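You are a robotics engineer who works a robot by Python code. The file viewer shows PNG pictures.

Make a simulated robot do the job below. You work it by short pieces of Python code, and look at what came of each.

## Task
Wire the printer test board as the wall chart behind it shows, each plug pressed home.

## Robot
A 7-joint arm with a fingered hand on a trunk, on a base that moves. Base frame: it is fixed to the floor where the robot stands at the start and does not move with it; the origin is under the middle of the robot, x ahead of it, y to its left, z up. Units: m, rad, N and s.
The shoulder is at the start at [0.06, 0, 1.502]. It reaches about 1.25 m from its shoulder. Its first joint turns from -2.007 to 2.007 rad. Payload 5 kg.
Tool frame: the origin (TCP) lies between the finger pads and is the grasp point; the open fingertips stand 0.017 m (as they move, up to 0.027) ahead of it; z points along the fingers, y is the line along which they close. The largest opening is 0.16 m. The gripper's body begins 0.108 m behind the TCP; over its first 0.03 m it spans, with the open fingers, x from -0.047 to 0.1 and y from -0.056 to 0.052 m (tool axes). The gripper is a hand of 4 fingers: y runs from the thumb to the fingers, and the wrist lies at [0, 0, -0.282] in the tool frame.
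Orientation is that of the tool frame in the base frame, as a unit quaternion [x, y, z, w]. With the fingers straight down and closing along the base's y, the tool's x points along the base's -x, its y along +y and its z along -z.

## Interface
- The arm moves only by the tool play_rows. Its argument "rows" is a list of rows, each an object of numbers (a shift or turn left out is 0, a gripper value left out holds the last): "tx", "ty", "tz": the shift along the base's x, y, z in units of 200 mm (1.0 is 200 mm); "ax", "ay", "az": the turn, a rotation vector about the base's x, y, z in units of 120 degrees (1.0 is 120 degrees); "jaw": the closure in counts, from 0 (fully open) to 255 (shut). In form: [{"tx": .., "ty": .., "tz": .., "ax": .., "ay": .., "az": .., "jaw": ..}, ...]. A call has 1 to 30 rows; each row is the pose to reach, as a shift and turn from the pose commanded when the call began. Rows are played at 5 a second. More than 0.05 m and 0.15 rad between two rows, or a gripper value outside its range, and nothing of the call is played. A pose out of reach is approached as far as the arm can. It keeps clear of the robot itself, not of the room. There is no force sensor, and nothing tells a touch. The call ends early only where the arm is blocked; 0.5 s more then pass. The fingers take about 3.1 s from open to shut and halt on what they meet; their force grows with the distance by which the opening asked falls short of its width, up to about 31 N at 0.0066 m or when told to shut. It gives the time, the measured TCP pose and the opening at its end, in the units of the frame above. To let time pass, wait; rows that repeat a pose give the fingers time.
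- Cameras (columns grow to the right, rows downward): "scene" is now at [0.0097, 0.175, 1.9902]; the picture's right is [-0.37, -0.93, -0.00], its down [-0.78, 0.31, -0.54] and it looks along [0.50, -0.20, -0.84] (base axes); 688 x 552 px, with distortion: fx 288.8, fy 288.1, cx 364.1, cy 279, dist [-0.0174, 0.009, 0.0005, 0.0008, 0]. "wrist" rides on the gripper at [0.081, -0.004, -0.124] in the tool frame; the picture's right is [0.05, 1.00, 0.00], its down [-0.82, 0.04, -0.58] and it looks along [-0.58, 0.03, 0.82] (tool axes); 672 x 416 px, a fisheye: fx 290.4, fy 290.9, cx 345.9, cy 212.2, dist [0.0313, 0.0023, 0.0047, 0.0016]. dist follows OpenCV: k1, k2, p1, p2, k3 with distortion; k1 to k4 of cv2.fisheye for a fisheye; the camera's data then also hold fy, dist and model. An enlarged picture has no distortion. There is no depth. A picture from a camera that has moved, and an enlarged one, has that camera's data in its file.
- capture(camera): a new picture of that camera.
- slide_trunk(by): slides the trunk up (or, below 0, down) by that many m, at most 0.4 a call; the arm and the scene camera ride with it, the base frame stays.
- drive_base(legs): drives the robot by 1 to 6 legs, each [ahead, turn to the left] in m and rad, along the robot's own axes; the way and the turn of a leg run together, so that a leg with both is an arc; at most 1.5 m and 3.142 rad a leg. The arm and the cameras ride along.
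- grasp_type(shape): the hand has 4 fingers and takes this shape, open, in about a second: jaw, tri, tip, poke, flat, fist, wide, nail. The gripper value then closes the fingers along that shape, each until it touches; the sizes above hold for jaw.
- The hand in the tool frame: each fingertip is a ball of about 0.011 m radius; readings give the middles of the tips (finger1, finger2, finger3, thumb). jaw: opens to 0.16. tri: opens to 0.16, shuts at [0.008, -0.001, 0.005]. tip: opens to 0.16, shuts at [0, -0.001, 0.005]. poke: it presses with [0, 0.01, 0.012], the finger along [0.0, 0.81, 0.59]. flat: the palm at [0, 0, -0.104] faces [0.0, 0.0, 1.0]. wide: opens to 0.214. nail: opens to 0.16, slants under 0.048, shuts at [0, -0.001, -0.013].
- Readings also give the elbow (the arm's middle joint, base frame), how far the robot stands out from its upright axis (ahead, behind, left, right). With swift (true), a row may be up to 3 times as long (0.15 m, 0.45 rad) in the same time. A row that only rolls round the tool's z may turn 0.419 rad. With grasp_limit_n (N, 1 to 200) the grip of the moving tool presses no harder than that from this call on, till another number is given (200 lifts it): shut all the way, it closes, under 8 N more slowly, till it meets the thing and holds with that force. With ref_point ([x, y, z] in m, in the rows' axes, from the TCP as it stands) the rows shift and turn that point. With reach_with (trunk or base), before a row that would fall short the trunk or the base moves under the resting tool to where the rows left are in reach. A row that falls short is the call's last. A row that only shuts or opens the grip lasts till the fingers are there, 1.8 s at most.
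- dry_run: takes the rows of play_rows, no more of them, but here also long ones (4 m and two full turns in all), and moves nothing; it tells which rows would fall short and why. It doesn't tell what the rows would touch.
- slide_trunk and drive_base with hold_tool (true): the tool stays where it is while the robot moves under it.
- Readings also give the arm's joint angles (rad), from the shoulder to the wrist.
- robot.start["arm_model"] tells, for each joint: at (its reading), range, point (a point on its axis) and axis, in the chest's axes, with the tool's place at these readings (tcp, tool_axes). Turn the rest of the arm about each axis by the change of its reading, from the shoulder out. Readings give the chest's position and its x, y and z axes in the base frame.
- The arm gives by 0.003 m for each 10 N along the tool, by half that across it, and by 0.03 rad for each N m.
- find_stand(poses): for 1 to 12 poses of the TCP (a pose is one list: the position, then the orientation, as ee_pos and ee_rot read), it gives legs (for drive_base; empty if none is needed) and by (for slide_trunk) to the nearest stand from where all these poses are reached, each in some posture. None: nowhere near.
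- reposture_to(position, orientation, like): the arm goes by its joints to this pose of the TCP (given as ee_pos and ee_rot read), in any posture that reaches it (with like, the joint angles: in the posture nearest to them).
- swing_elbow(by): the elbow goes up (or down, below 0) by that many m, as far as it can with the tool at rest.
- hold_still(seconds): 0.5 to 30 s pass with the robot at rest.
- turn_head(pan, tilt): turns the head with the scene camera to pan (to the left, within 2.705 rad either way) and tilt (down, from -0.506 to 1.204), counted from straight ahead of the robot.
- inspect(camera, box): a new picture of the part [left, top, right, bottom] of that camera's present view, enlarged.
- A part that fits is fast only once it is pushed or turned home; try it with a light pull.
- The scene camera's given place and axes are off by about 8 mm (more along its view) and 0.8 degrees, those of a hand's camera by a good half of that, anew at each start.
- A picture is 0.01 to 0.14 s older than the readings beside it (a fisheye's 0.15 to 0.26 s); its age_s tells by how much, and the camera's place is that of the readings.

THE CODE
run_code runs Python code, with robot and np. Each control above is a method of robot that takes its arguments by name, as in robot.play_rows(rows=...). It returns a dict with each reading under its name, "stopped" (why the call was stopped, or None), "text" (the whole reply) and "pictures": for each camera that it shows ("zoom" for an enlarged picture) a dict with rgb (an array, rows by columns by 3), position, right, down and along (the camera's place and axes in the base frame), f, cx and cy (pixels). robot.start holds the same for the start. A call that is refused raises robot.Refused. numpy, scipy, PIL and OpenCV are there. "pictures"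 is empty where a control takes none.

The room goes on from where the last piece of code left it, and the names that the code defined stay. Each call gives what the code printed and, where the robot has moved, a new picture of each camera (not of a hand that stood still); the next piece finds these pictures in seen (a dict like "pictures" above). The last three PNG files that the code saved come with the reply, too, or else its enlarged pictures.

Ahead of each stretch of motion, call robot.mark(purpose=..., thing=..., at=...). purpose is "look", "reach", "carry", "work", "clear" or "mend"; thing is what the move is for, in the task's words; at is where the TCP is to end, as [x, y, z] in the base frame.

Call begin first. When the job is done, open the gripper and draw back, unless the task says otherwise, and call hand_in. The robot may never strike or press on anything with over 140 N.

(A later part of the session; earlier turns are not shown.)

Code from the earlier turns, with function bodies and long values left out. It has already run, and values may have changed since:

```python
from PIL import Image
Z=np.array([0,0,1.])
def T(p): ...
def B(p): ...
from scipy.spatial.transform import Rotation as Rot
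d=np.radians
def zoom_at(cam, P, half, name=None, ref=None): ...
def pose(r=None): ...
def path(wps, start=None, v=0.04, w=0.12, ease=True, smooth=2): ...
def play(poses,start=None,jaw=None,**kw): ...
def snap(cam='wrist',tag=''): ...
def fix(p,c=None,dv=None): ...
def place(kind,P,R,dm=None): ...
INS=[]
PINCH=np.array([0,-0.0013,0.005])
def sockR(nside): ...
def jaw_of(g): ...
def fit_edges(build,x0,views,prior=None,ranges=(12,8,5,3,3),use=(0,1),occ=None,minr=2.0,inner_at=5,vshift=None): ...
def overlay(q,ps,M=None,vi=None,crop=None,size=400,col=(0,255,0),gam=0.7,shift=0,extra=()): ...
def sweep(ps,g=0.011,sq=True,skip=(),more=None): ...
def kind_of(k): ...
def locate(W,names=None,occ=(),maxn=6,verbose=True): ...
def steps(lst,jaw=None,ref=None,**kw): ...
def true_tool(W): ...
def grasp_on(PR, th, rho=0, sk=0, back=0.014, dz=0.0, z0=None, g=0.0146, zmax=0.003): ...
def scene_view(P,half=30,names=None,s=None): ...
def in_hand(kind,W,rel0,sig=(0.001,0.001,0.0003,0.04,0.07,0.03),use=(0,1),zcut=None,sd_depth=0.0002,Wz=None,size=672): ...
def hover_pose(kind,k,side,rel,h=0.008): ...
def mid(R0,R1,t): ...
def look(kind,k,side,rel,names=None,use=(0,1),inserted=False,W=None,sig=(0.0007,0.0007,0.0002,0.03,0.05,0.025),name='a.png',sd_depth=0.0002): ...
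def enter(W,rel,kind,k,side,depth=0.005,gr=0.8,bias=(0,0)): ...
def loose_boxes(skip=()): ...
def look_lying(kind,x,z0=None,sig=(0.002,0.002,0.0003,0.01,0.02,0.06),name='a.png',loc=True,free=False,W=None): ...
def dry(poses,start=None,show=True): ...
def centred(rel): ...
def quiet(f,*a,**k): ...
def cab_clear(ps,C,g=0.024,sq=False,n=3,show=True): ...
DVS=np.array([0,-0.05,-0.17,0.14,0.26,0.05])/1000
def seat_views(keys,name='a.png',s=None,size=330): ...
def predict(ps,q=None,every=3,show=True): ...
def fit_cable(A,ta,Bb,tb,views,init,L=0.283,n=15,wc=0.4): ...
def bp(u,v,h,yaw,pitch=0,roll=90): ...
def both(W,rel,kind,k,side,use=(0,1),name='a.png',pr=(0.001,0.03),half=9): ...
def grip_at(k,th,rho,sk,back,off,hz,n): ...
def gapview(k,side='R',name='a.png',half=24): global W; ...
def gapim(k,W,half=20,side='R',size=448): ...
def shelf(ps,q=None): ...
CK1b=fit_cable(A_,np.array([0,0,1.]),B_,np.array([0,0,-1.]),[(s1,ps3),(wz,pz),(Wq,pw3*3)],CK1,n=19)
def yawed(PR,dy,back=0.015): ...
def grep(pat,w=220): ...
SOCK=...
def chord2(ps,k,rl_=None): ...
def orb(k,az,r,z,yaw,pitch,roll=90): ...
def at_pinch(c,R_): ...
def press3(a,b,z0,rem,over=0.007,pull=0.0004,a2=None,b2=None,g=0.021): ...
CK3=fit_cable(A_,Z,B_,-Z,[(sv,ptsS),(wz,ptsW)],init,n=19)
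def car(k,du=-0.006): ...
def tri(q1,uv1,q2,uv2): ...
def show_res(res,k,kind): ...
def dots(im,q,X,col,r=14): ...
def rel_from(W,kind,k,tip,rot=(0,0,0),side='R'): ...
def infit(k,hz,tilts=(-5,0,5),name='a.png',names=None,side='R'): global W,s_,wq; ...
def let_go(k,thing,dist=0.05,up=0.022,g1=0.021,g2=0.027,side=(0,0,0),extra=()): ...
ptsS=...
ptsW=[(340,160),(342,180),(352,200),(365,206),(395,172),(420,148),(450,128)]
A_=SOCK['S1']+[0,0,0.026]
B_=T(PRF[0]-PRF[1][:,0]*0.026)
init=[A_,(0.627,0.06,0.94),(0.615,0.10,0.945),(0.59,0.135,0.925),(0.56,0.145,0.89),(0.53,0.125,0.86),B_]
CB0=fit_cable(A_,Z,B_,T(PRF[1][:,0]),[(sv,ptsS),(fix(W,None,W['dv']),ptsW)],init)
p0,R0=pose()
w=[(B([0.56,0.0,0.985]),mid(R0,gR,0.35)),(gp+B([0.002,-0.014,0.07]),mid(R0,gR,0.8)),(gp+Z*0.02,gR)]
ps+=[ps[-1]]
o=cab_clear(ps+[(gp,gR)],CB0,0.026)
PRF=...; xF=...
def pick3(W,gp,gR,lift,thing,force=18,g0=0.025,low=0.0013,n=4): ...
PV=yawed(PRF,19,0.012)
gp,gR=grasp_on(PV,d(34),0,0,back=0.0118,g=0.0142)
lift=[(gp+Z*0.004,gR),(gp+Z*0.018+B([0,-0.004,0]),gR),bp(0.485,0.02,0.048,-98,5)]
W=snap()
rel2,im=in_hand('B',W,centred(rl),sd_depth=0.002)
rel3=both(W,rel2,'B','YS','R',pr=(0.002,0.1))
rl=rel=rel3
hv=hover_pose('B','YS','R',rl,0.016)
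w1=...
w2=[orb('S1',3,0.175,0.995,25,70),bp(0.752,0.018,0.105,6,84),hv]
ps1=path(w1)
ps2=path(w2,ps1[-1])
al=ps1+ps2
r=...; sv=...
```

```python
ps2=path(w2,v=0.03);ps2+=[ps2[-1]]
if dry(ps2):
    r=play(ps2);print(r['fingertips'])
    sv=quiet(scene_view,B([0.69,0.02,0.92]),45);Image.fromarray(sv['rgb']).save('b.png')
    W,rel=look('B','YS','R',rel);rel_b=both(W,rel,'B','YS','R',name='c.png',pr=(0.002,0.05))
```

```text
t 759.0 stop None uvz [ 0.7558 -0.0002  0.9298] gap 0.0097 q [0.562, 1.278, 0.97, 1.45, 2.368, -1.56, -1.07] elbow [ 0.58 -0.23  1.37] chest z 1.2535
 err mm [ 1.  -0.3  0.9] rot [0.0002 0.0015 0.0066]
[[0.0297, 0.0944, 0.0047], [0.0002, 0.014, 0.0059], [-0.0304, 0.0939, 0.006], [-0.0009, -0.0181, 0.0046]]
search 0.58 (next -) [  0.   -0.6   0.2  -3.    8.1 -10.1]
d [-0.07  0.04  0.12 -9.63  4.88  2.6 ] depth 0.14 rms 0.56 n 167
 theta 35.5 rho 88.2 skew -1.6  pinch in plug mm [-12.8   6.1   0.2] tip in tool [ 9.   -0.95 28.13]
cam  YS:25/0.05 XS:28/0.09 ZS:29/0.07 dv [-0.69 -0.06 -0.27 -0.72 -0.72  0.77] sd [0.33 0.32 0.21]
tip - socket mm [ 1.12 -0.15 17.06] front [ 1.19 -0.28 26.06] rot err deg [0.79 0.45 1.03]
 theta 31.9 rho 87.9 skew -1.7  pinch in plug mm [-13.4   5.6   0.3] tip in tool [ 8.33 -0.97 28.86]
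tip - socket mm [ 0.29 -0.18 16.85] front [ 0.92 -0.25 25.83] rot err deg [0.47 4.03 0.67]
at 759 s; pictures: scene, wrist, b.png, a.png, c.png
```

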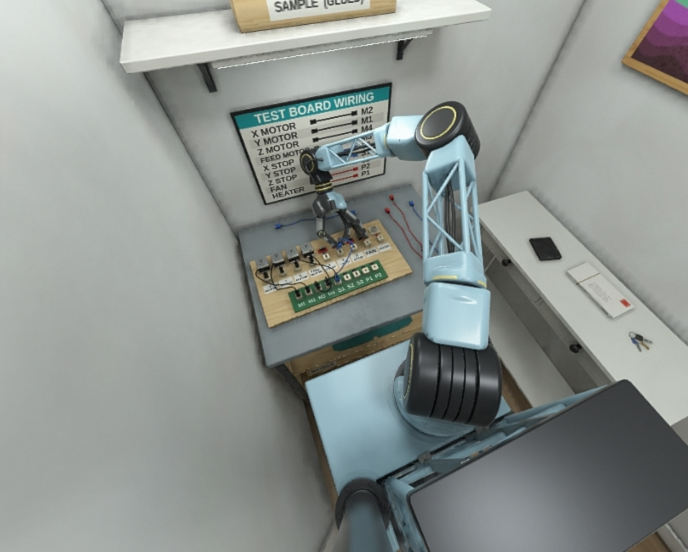

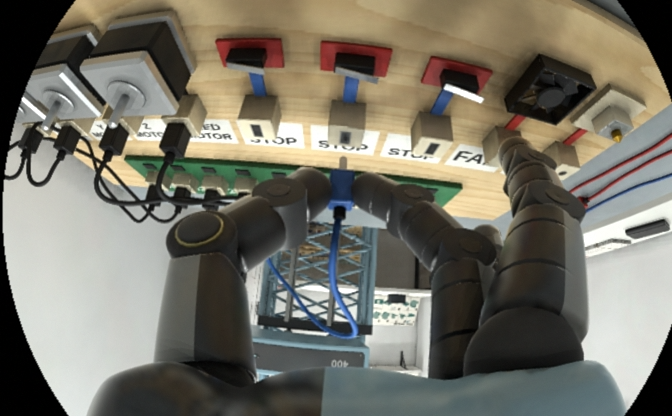

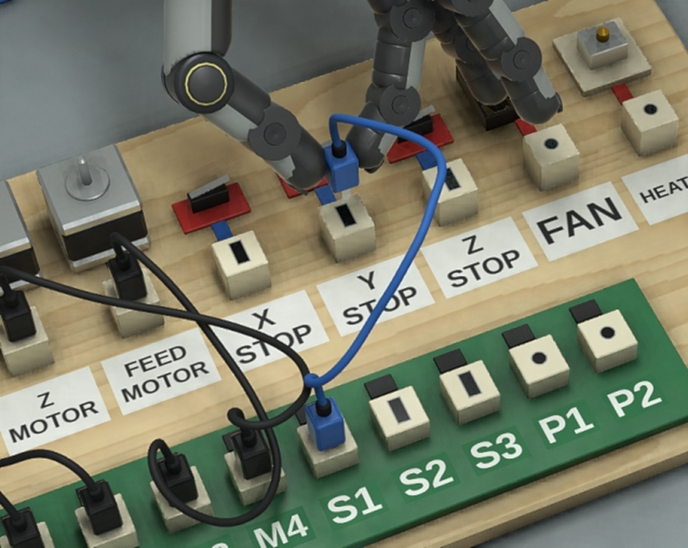

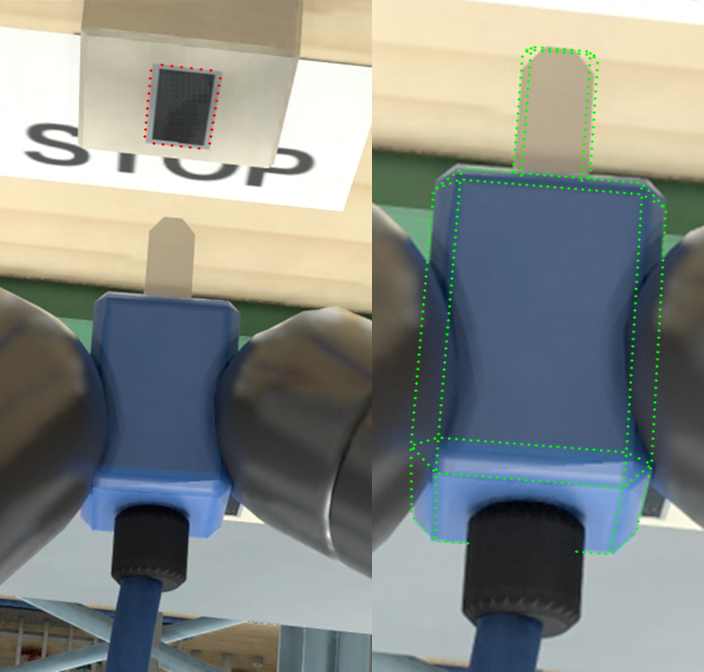

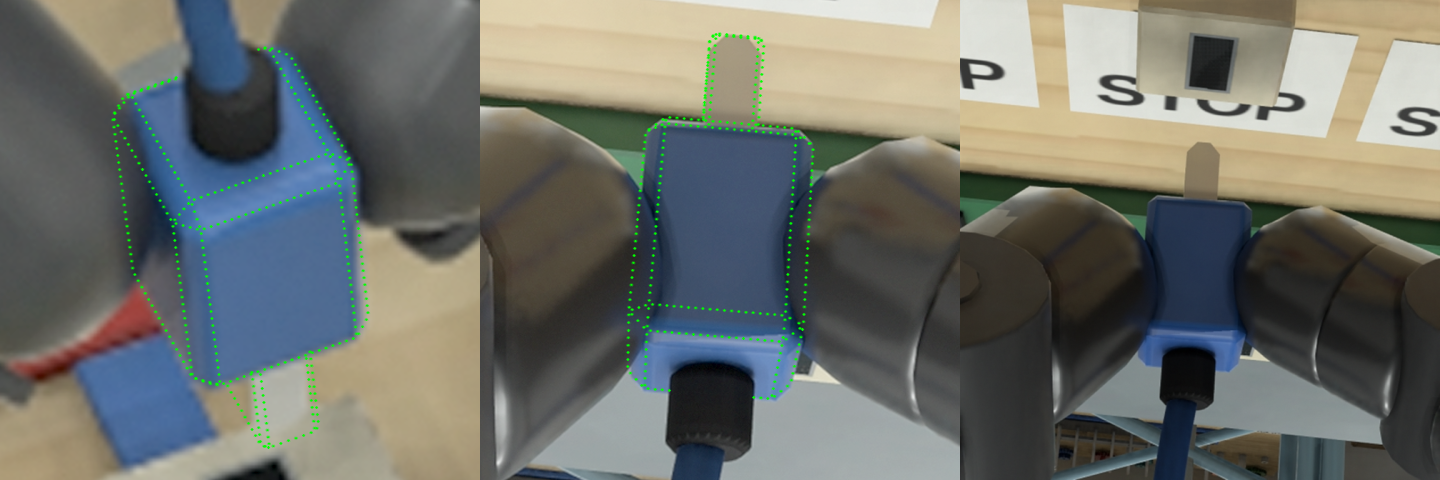

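```python
rel=rel_from(W,'B','YS',(0.6,-0.17,16.9),(0.6,2.0,0.8))
robot.mark(purpose='work',thing='blue plug into Y STOP',at=list(hover_pose('B','YS','R',rel,-0.009)[0]))
r=enter(W,rel,'B','YS','R',depth=0.0055);print(r['fingertips'])
PRf=infit('YS',0.0045,tilts=(0,))
```

```text
theta 33.9 rho 88.0 skew -1.7  pinch in plug mm [-13.1   6.    0.3] tip in tool [ 8.62 -0.96 28.59]
tip - socket mm [ 0.6  -0.17 16.9 ] front [ 0.91 -0.26 25.89] rot err deg [0.6 2.  0.8]
t 760.8 stop None uvz [ 0.7543 -0.0005  0.9078] gap 0.0094 q [0.562, 1.292, 0.955, 1.463, 2.346, -1.513, -1.044] elbow [ 0.58 -0.23  1.37] chest z 1.2536
[[0.0297, 0.0944, 0.0047], [0.0002, 0.014, 0.0059], [-0.0304, 0.0939, 0.006], [-0.0009, -0.0181, 0.0046]]
cam  YS:19/0.04 XS:30/0.03 ZS:30/0.06 S3:19/0.05 dv [-0.41 -1.13 -0.49 -1.18 -0.54  0.45] sd [0.18 0.18 0.16]
[115. 332.] front [-0.5 -0.3  5.5] rot [1.4 4.4 0.6]
[106. 313.] front [ 0.8 -0.4  5.1] rot [ 1.6 -5.2  2.1]
[ 78. 152.] front [-0.5 -0.1  3.5] rot [-2.1  4.4 -0.4]
pinch [ 6.4 -0.8 17.3]
at 761 s; pictures: scene, wrist, a.png
```

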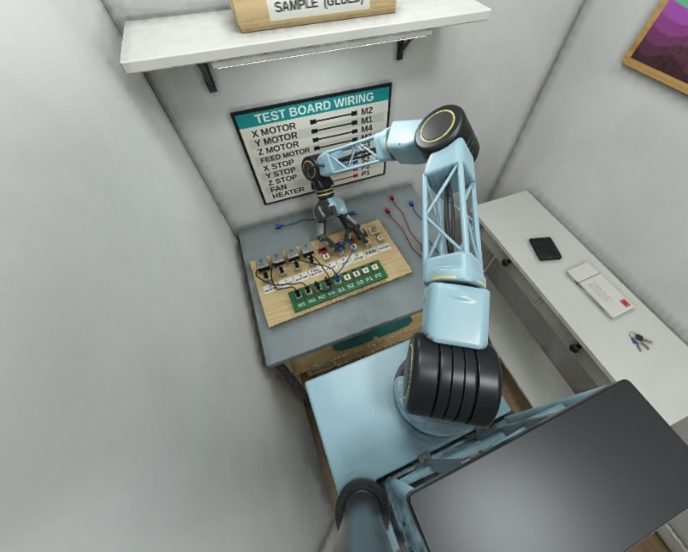

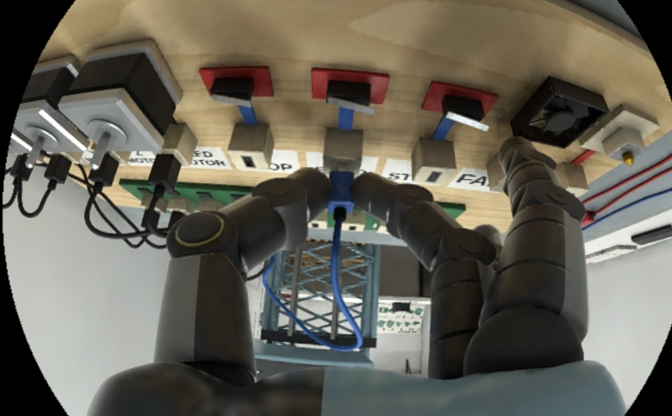

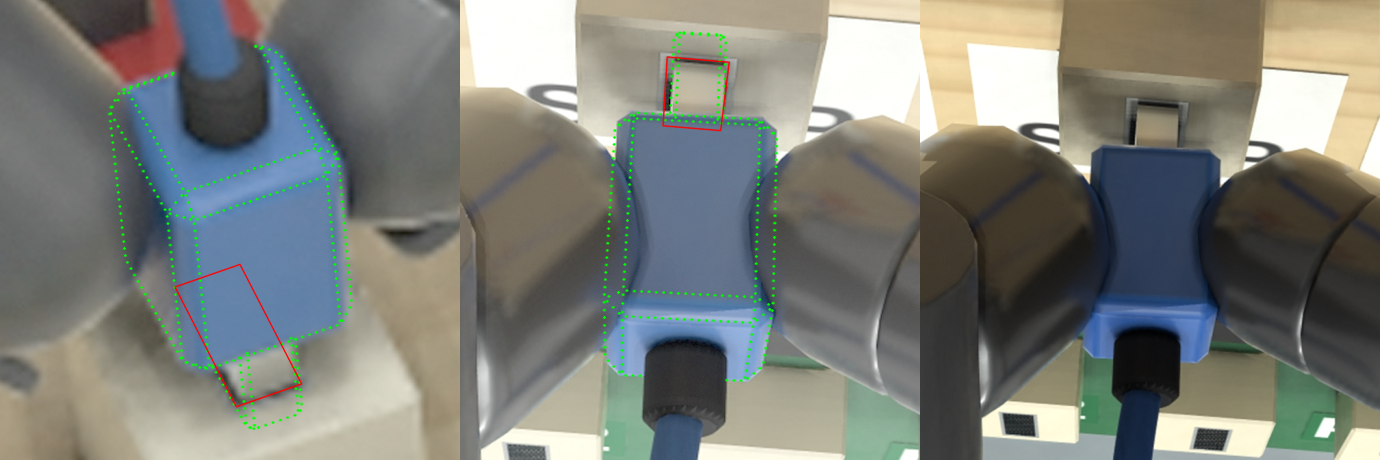

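```python
def regrip(k,th,hz,n=None,off=0.0010,push=0.0018,g=0.0215,back=0.015):
    n=sockR('R')[:,1] if n is None else n
    P,R=true_tool(W);g2=grip_at(k,th,0,0,back,off,hz,n);pc0=P+R@PINCH;pc1=g2[0]+g2[1]@PINCH
    ps=([(P-Z*push,R)] if push else [])+[(P-Z*push*0.3,R)]+[at_pinch(pc0+(pc1-pc0)*a,mid(R,g2[1],b)) for a,b in ((0.05,0.3),(0.55,0.75),(1,1),(1,1))]
    return play(ps,(P,R),([255] if push else [])+[jaw_of(g)]*5)
r=regrip('YS',29,0.0045,g=0.021);print(r['fingertips'])
PRf=infit('YS',0.0045,tilts=(0,))
```

```text
t 762.5 stop None uvz [0.7484 0.0003 0.9083] gap 0.0216 q [0.597, 1.243, 0.962, 1.571, 2.299, -1.398, -0.977] elbow [ 0.57 -0.24  1.39] chest z 1.2535
 err mm [-1.1  0.6 -3. ] rot [ 0.0078 -0.0027  0.0024]
[[0.03, 0.1122, -0.0047], [0.0007, 0.021, 0.0062], [-0.0302, 0.1142, -0.0068], [-0.0007, -0.0234, 0.0042]]
cam  YS:15/0.05 XS:32/0.03 ZS:31/0.06 S2:16/0.07 S3:23/0.12 dv [-0.22 -1.84 -1.18 -2.66  0.61  1.78] sd [0.19 0.14 0.14]
[250. 872.] front [-0.2 -0.3  4.8] rot [ 1.7 -0.   1.3]
[266. 842.] front [-0.9 -0.4  4.8] rot [1.5 4.8 1.2]
[244. 686.] front [ 0.3 -0.3  4. ] rot [1.6 0.1 1.1]
pinch [ 0.8  0.7 16.4]
at 762 s; pictures: scene, wrist, a.png
```

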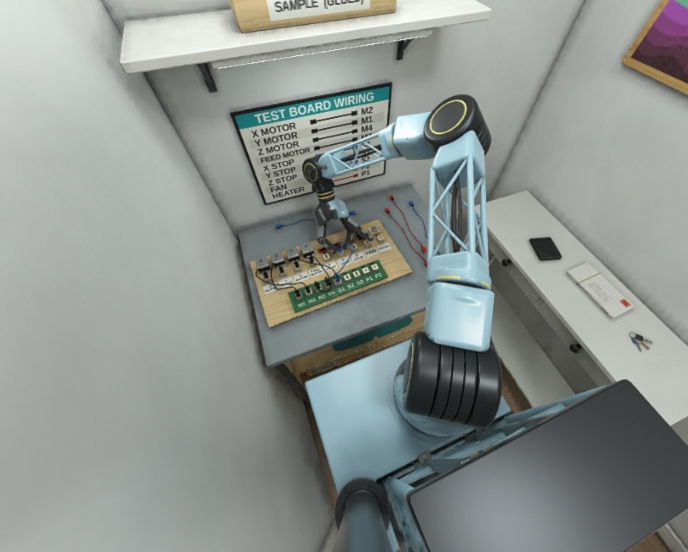

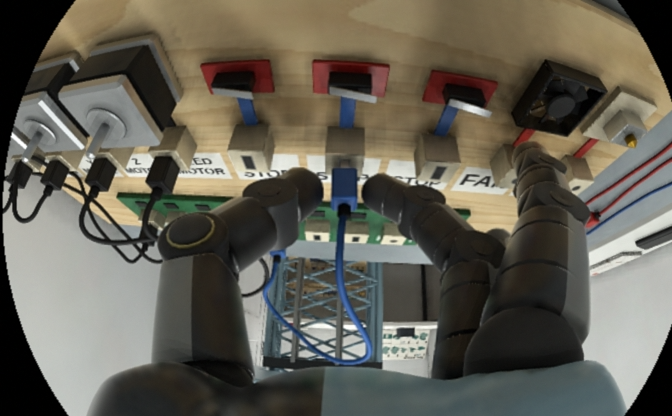

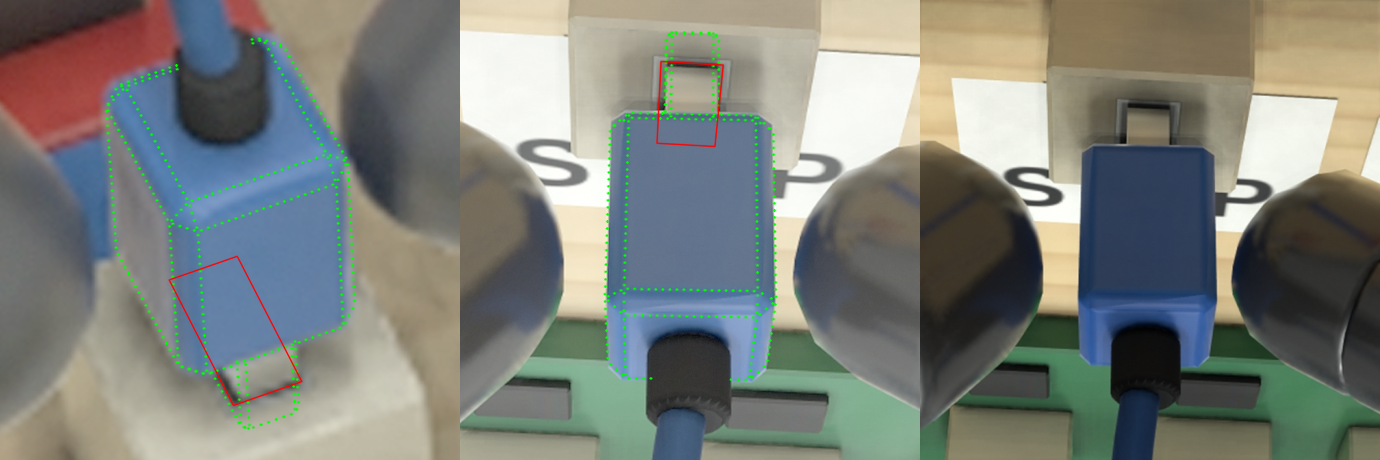

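```python
robot.mark(purpose='work',thing='blue plug in Y STOP, press home',at=list(pose()[0]-Z*0.0016))
r=press3(0.0,-0.0009,0.003,0.0048,over=0.0072,pull=0.0002,b2=-0.0006,g=0.020);print(r['fingertips'])
gapview('YS',half=20);seat_views(['YS','S1'],'b.png')
```

```text
t 766.4 stop None uvz [0.7487 0.0003 0.9073] gap 0.0087 q [0.597, 1.243, 0.962, 1.571, 2.297, -1.398, -0.977] elbow [ 0.56 -0.24  1.39] chest z 1.2525
[[0.0304, 0.1022, 0.0004], [0.0, 0.0154, 0.0064], [-0.0298, 0.1032, 0.002], [0.0001, -0.0149, 0.0029]]
cam  YS:8/0.02 XS:31/0.03 ZS:28/0.01 S3:19/0.03 S2:15/0.03 dv [-0.81 -2.23  0.11 -2.93  0.12  0.06] sd [0.2  0.12 0.14]
now pinch [ 1.  -0.2 16. ] [(1.7, 'f1tip', 'fan'), (5.4, 'thtip', 'YS'), (6.0, 'f2tip', 'YS'), (6.7, 'f1tip', 'FAN')]
at 766 s; pictures: scene, wrist, a.png, b.png
```

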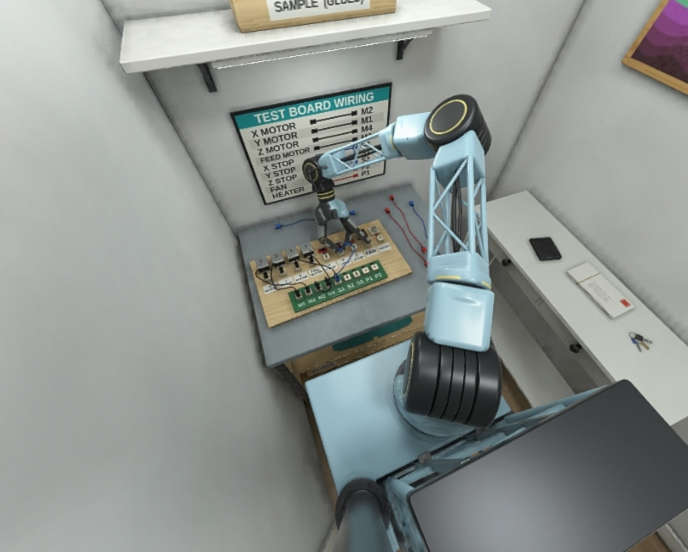

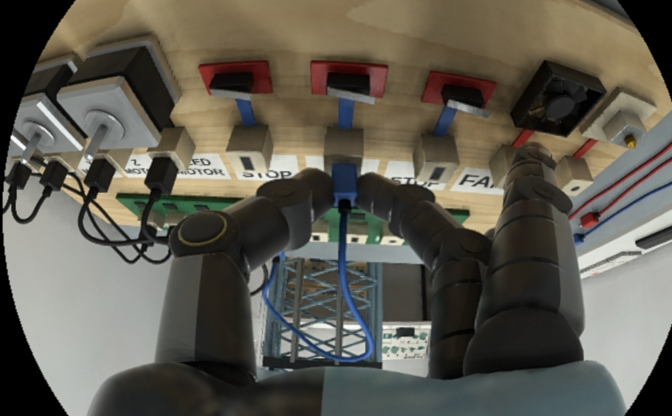

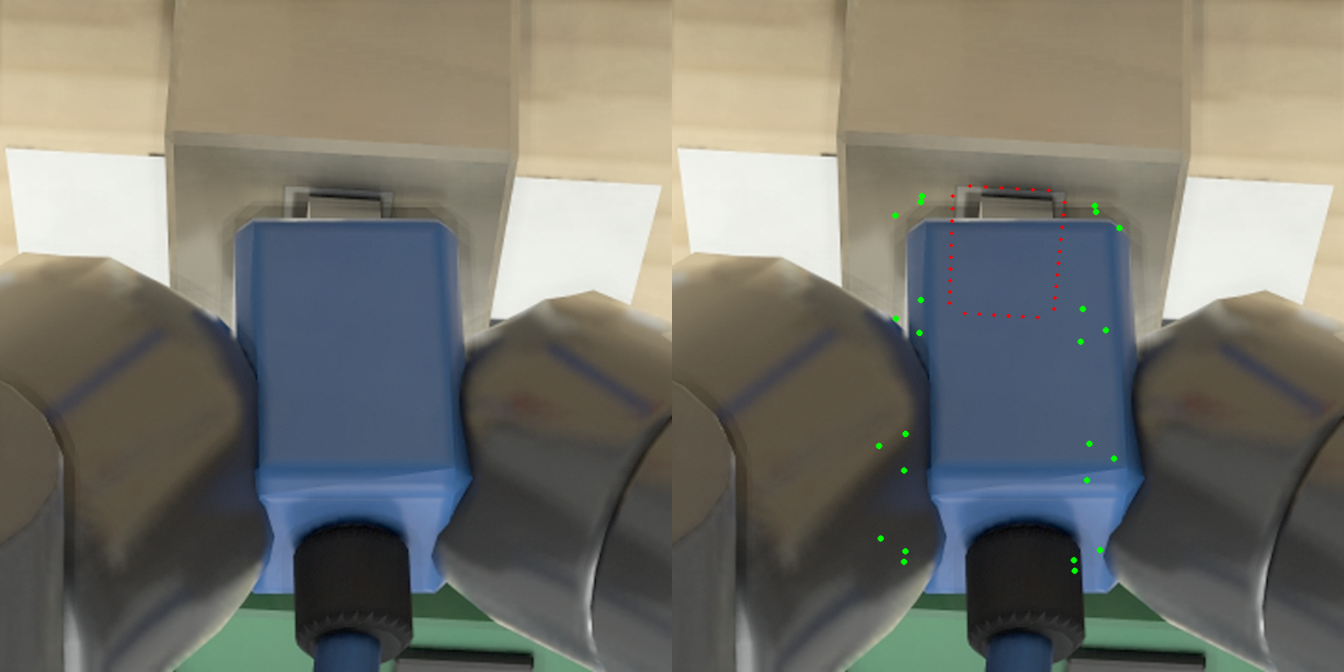

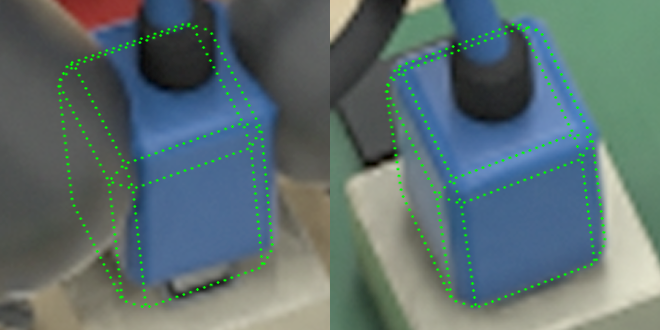

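```python
b=0.0017
r=steps([(0,b*0.7,0.001),(0,b,-0.001),(0,b,-0.005),(0,b,-0.0082),(0,b,-0.0082),(0,b,-0.004),(0,b,-0.001),(0,b,-0.001)],jaw=255,grasp_limit_n=31);print(r['fingertips'])
gapview('YS',half=20);seat_views(['YS','S1'],'b.png')
```

```text
t 768.3 stop None uvz [0.75   0.     0.9054] gap 0.0086 q [0.593, 1.246, 0.96, 1.567, 2.297, -1.401, -0.977] elbow [ 0.57 -0.24  1.39] chest z 1.2523
[[0.0294, 0.1023, 0.0025], [0.0, 0.0154, 0.0064], [-0.03, 0.1062, 0.0002], [0.0001, -0.0149, 0.0029]]
cam  YS:8/0.04 XS:29/0.02 ZS:23/0.01 S3:20/0.04 S2:18/0.05 dv [-0.18 -1.51  1.09 -1.03 -0.39 -0.17] sd [0.22 0.13 0.15]
now pinch [ 1.5  0.2 14.7] [(0.5, 'f1tip', 'fan'), (4.4, 'thtip', 'YS'), (4.8, 'f2tip', 'YS'), (7.2, 'f1tip', 'FAN')]
at 768 s; pictures: scene, wrist, a.png, b.png
```

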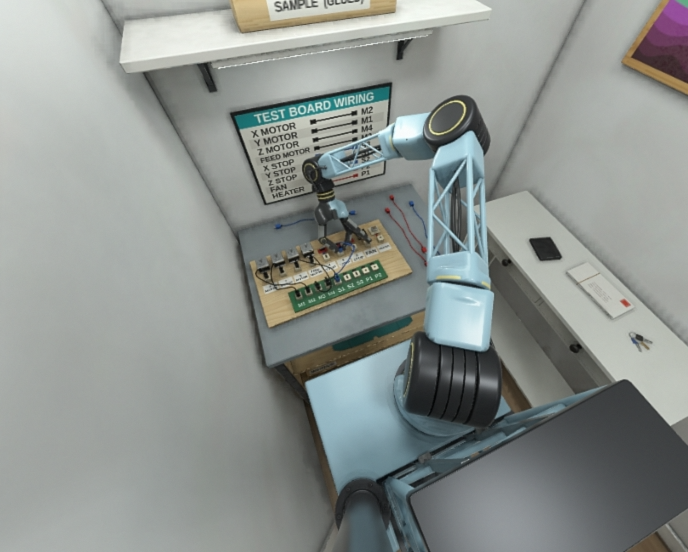

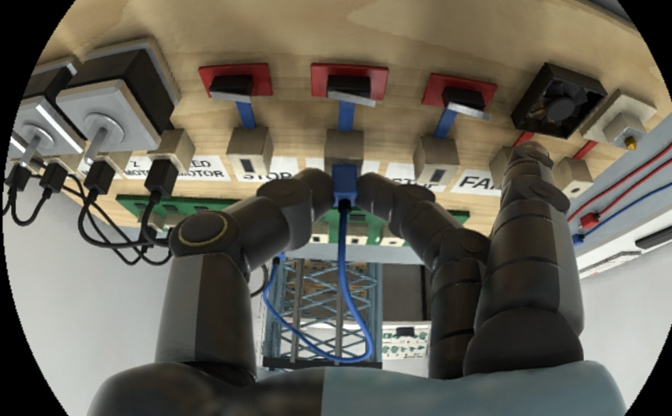

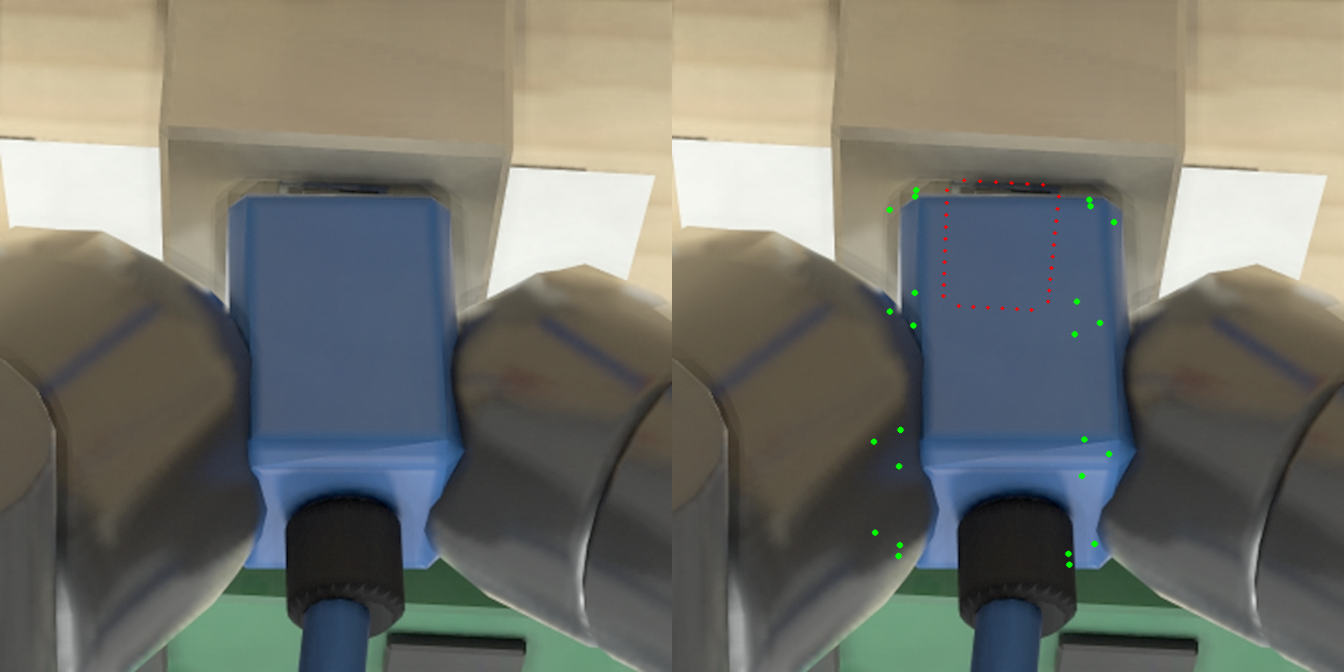

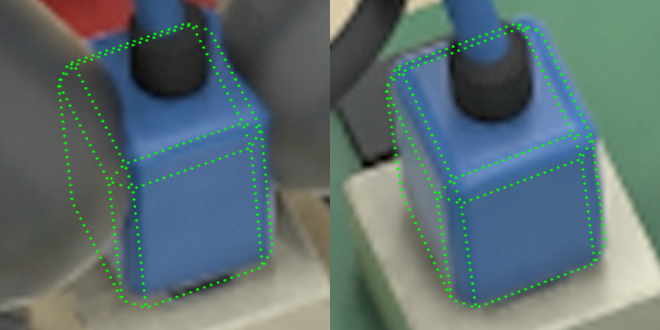

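```python
a,b=-0.0009,0.0014
r=steps([(a*0.7,b*0.7,0.0),(a,b,-0.0005),(a,b,-0.004),(a,b,-0.0075),(a,b,-0.0075),(a,b,-0.004),(a,b,-0.0003),(a,b,-0.0003)],jaw=255,grasp_limit_n=31);print(r['fingertips'])
gapview('YS',half=20);seat_views(['YS','S1'],'b.png')
```

```text
t 770.0 stop None uvz [0.7487 0.0035 0.9067] gap 0.0086 q [0.595, 1.244, 0.962, 1.571, 2.295, -1.398, -0.974] elbow [ 0.57 -0.24  1.39] chest z 1.2522
[[0.0304, 0.1008, 0.0037], [0.0, 0.0154, 0.0064], [-0.0302, 0.1071, -0.0015], [0.0001, -0.0149, 0.0029]]
cam  YS:7/0.01 XS:29/0.05 ZS:24/0.01 S3:23/0.13 S2:17/0.13 dv [-0.72 -1.06 -0.83 -3.33  0.04  1.16] sd [0.23 0.14 0.15]
now pinch [ 0.8  0.6 14.2] [(0.6, 'f1tip', 'fan'), (4.1, 'f2tip', 'YS'), (4.1, 'thtip', 'YS'), (6.8, 'f1tip', 'FAN')]
at 770 s; pictures: scene, wrist, a.png, b.png
```

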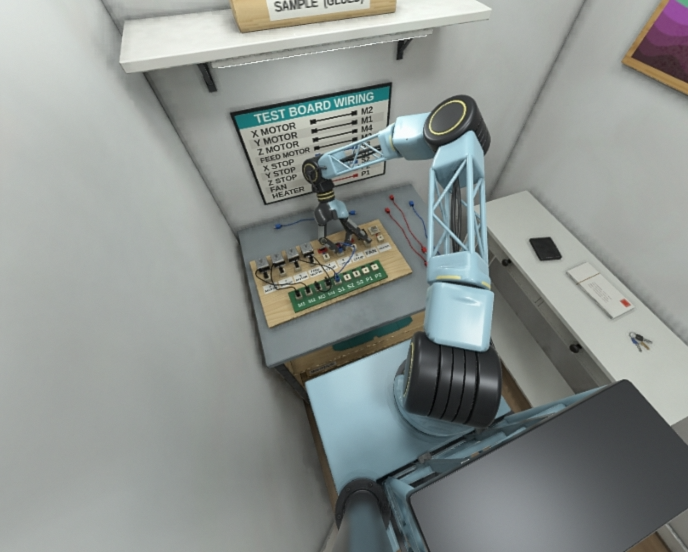

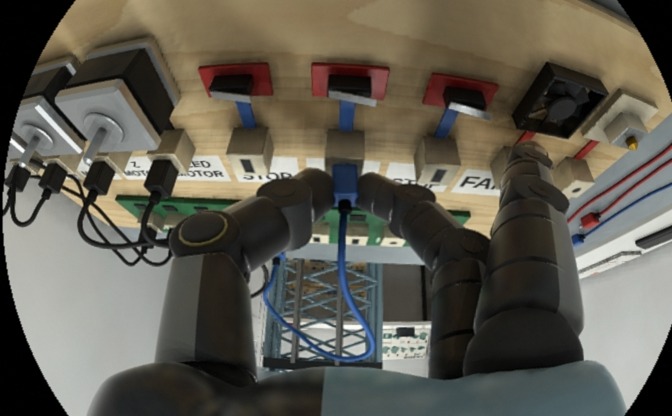

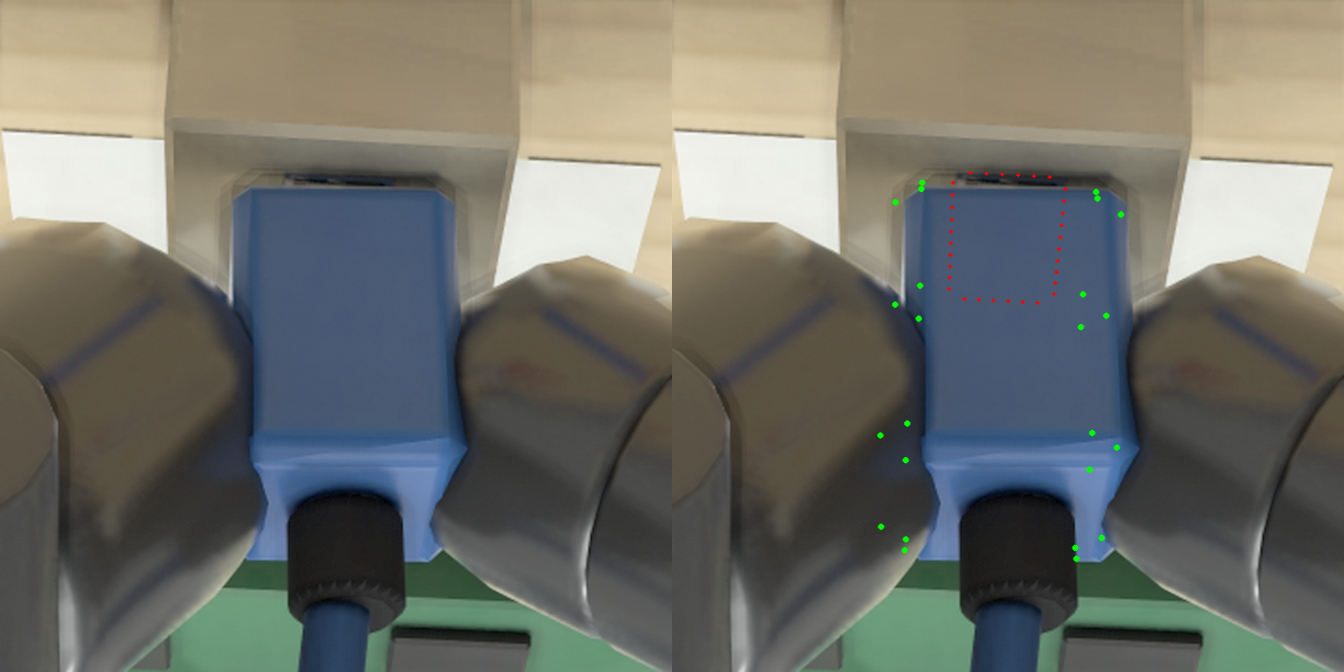

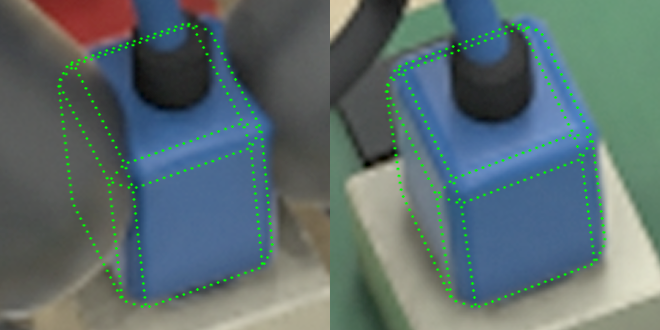

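```python
p0,R0=pose();bt=-R0[:,2]
f=lambda t:(p0+bt*0.05*t+Z*0.022*t**1.2,R0)
ps=[f(0),f(0.03),f(0.15),f(0.42),f(0.75),f(0.95),f(1)];st=(p0+Z*0.0005+B([0,0.0016,0]),R0)
INS.append('YS');sweep(ps[3:],0.021,False)
robot.mark(purpose='clear',thing='blue plug in Y STOP',at=list(ps[-1][0]))
r=play(ps,st,[jaw_of(0.021)]*4+[jaw_of(0.027)]*3)
gapview('YS',half=16);seat_views(['ZM','FM','YS','S1'],'c.png')
sv=quiet(scene_view,B([0.69,0.02,0.92]),45);Image.fromarray(sv['rgb']).save('b.png')
```

```text
min clearance [((9.4, 'f2tip', 'bootYS'), 0), ((29.3, 'f2tip', 'bootYS'), 1), ((43.2, 'f2tip', 'bootYS'), 2)]
t 772.6 stop None uvz [0.7724 0.0009 0.9708] gap 0.0277 q [0.593, 1.189, 1.009, 1.513, 2.349, -1.492, -1.005] elbow [ 0.56 -0.23  1.42] chest z 1.2525
 err mm [-0.5 -3.4 -1.7] rot [ 0.0038  0.0004 -0.001 ]
cam  XS:31/0.08 ZS:28/0.05 FAN:23/0.09 HEAT:25/0.04 S3:23/0.04 dv [-0.34 -0.81 -0.65 -0.13 -0.98 -0.51] sd [0.24 0.21 0.13]
now pinch [23.8  0.6 79.5] [(45.1, 'thtip', 'bootYS'), (45.2, 'f2tip', 'bootYS'), (50.9, 'f2tip', 'plugYS'), (50.9, 'thtip', 'plugYS')]
at 773 s; pictures: scene, wrist, a.png, c.png, b.png
```

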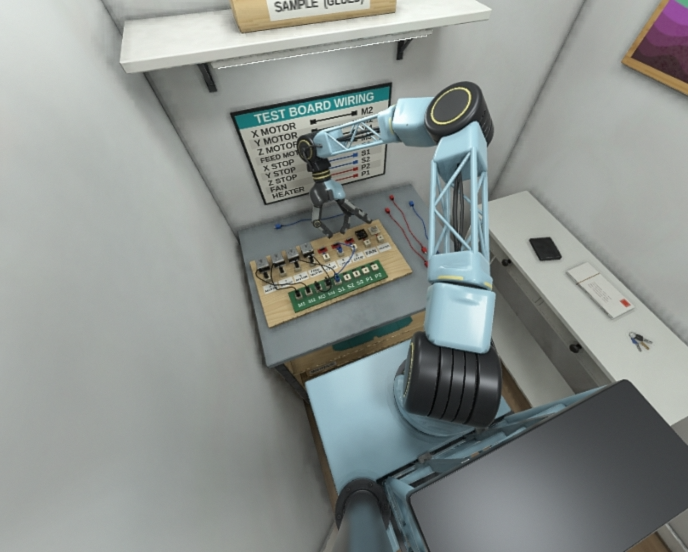

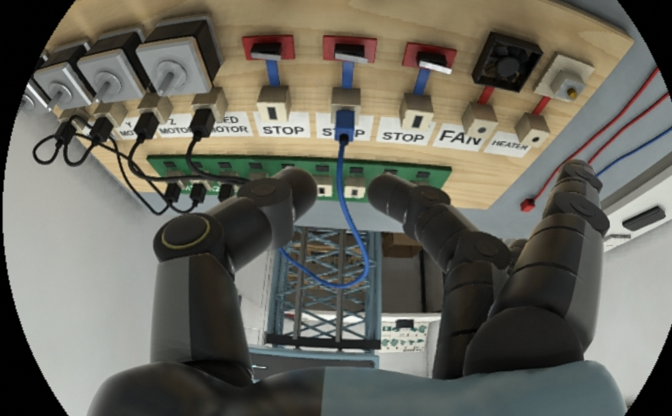

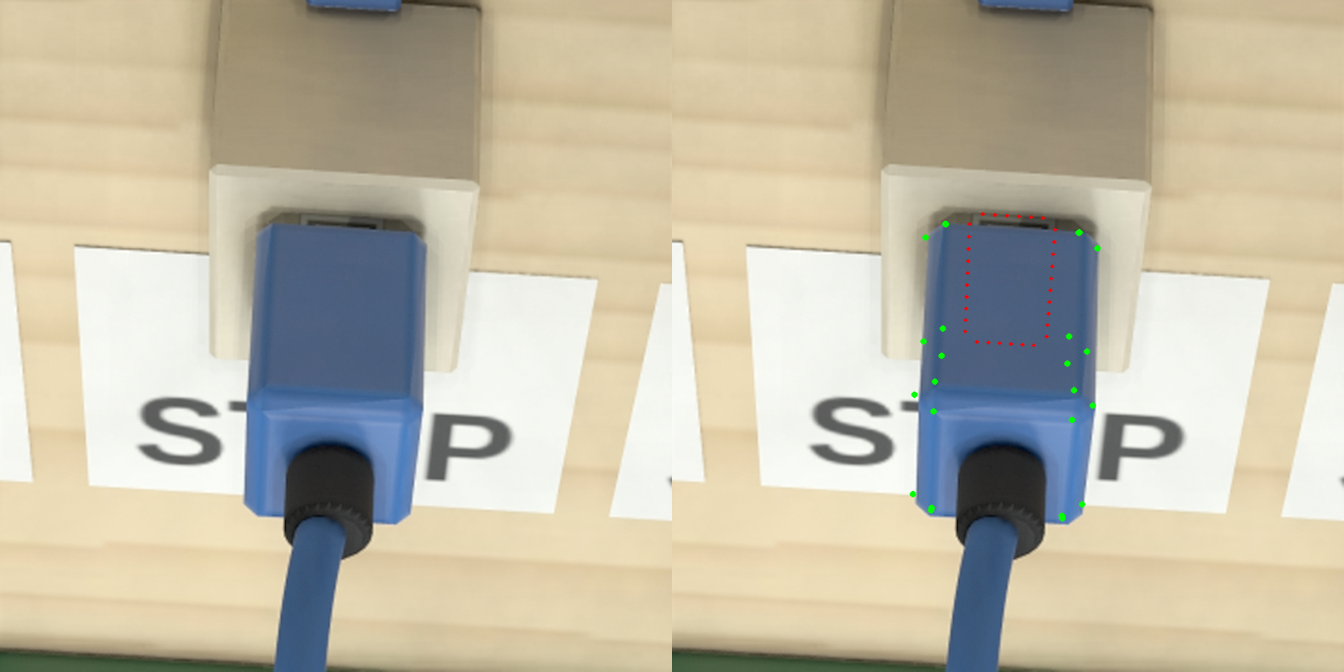

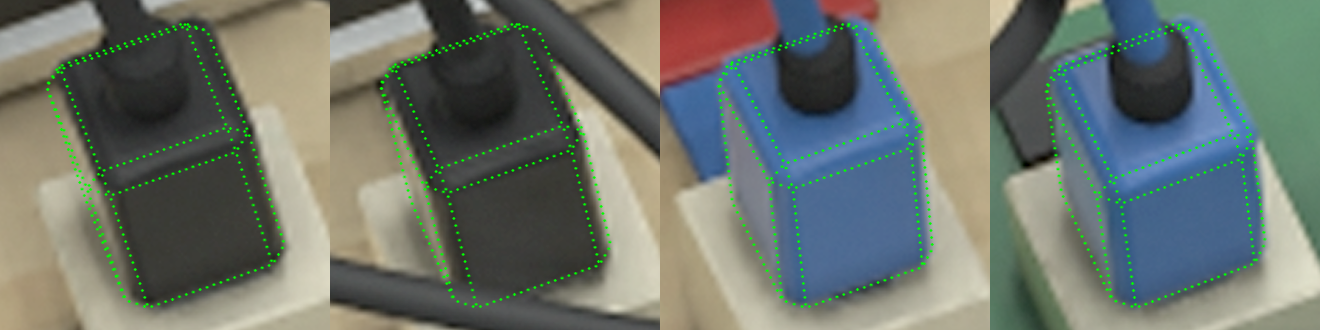

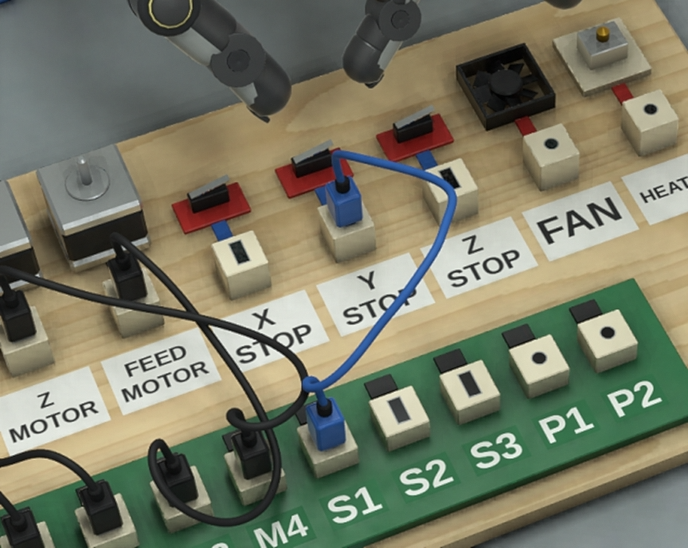

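```python
def seat_fit(k,views,occ=None):
    kd=kind_of(k);PR0=(B(SOCK[k]),sockR('R'));bld=lambda x:(PR0[0]+x[:3],Rot.from_rotvec(x[3:]).as_matrix()@PR0[1])
    x,sd,M,rms=fit_edges(lambda x:place(kd,*bld(x)),np.zeros(6),views,prior=lambda x:np.r_[x[:3]/[0.0004,0.0004,0.001],x[3:]/0.05],ranges=(8,6,5,4,3),use=(0,),occ=occ)
    print(k,'front',np.round(T(x[:3])*1000,2),'rot',np.round(np.degrees(T(x[3:])),1),'rms %.2f'%rms);return x
s=snap('scene');q=fix(s);sv0=scene_view(B([0.68,0.1,0.89]),30,s=s)
ims=[]
for k in ['XM','YM','ZM','FM','YS','M1','M2','M3','M4','S1']:
    p=fix(zoom_at('scene',B(SOCK[k])+Z*0.008,9,None,q),None,DVS);seat_fit(k,[p])
    ims.append(overlay(p,place(kind_of(k),B(SOCK[k]),sockR('R'))[:1],size=320,gam=0.55))
Image.fromarray(np.vstack([np.hstack(ims[:5]),np.hstack(ims[5:])])).save('a.png')
grep(r'latch|proud',200)
```

```text
scene ['XS', 'FAN', 'HEAT', 'S2', 'S3', 'P1', 'P2'] [-0.01 -0.01 -0.17  0.15  0.21 -0.07]
XM front [-0.16 -0.1  -0.67] rot [0.7 3.2 1.9] rms 0.61
YM front [-0.26  0.39 -0.99] rot [1.8 2.5 2.1] rms 0.48
ZM front [-0.11 -0.19 -0.66] rot [ 1.4 -0.9 -2.1] rms 0.59
FM front [-0.04 -0.02 -0.22] rot [-0.4  0.7 -2.4] rms 0.33
YS front [-0.   -0.11  0.18] rot [-0.5  1.9 -0.8] rms 0.44
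M1 front [-0.27  0.05 -1.07] rot [1.5 2.4 1.2] rms 0.57
M2 front [-0.3   0.08 -1.09] rot [-0.6  3.8 -0.1] rms 0.66
M3 front [-0.11 -0.01 -0.56] rot [-0.7  0.2 -1.1] rms 0.48
M4 front [-0.17 -0.15 -0.45] rot [ 2.  -1.2 -0.3] rms 0.56
S1 front [-0.01 -0.13  0.05] rot [1.1 0.7 0. ] rms 0.50
at 773 s; pictures: a.png
```

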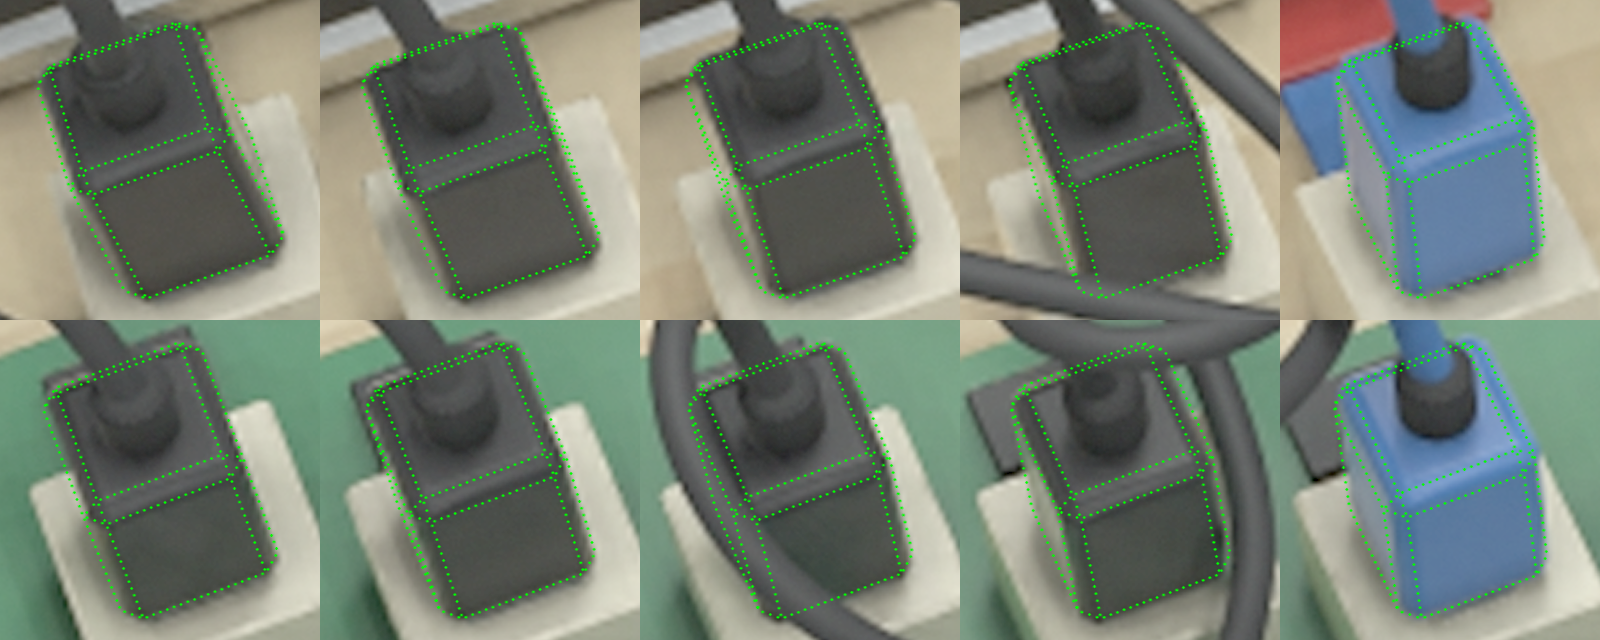

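```python
W=snap();locate(W);P,R=true_tool(W)
g2=grip_at('YS',29,0,0,0.0145,0.0005,0.0,sockR('R')[:,1]);g2=(g2[0]+B([0,0.0006,0]),g2[1])
ps=[(g2[0]+(P-g2[0])*f,g2[1]) for f in (0.8,0.45,0.15,0.03,0,0,0,0)]
robot.mark(purpose='work',thing='blue plug in Y STOP, light pull',at=list(g2[0]))
r=play(ps,(P,R),[jaw_of(0.025)]*3+[jaw_of(0.021)]*2+[255]*3,grasp_limit_n=10);print(r['fingertips'])
W=snap();locate(W);P,R=true_tool(W);print('pinch',np.round((T(P+R@PINCH)-SOCK['YS'])*1000,2));i0=gapim('YS',W,20,size=600)
r=steps([(0,0,0.0008),(0,0,0.0015),(0,0,0.0015)]);print(r['fingertips'])
W=snap();locate(W);P,R=true_tool(W);print('pinch',np.round((T(P+R@PINCH)-SOCK['YS'])*1000,2));i1=gapim('YS',W,20,size=600)
Image.fromarray(np.hstack([i0,i1])).save('a.png')
```

```text
cam  XS:29/0.05 ZS:29/0.07 FAN:24/0.11 HEAT:24/0.03 S3:19/0.03 dv [-0.46 -0.84 -0.64 -0.26 -0.67 -0.45] sd [0.26 0.21 0.13]
t 775.8 stop None uvz [0.7492 0.0022 0.907 ] gap 0.0112 q [0.592, 1.244, 0.963, 1.569, 2.29, -1.401, -0.965] elbow [ 0.57 -0.24  1.39] chest z 1.2525
 err mm [0.3 1.9 0.7] rot [-0.0028 -0.0039  0.001 ]
[[0.0299, 0.1061, -0.001], [0.0002, 0.017, 0.0068], [-0.0304, 0.1065, -0.001], [-0.0007, -0.015, 0.0042]]
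cam  XS:30/0.04 ZS:25/0.06 S2:19/0.15 S3:21/0.16 dv [ 0.21 -2.18 -1.67 -3.67  0.27  1.03] sd [0.23 0.16 0.16]
pinch [ 1.69  1.96 15.77]
t 777.1 stop None uvz [0.749  0.0021 0.9074] gap 0.0111 q [0.592, 1.243, 0.963, 1.573, 2.29, -1.4, -0.965] elbow [ 0.57 -0.24  1.39] chest z 1.2524
[[0.0301, 0.1075, -0.0008], [0.0002, 0.017, 0.0068], [-0.03, 0.0984, 0.0029], [-0.0007, -0.015, 0.0042]]
cam  XS:32/0.08 ZS:27/0.01 S2:19/0.04 S3:17/0.06 dv [ 0.21 -2.44 -1.63 -3.74  0.41  1.57] sd [0.22 0.16 0.15]
pinch [ 1.47  1.97 16.01]
at 777 s; pictures: scene, wrist, a.png
```

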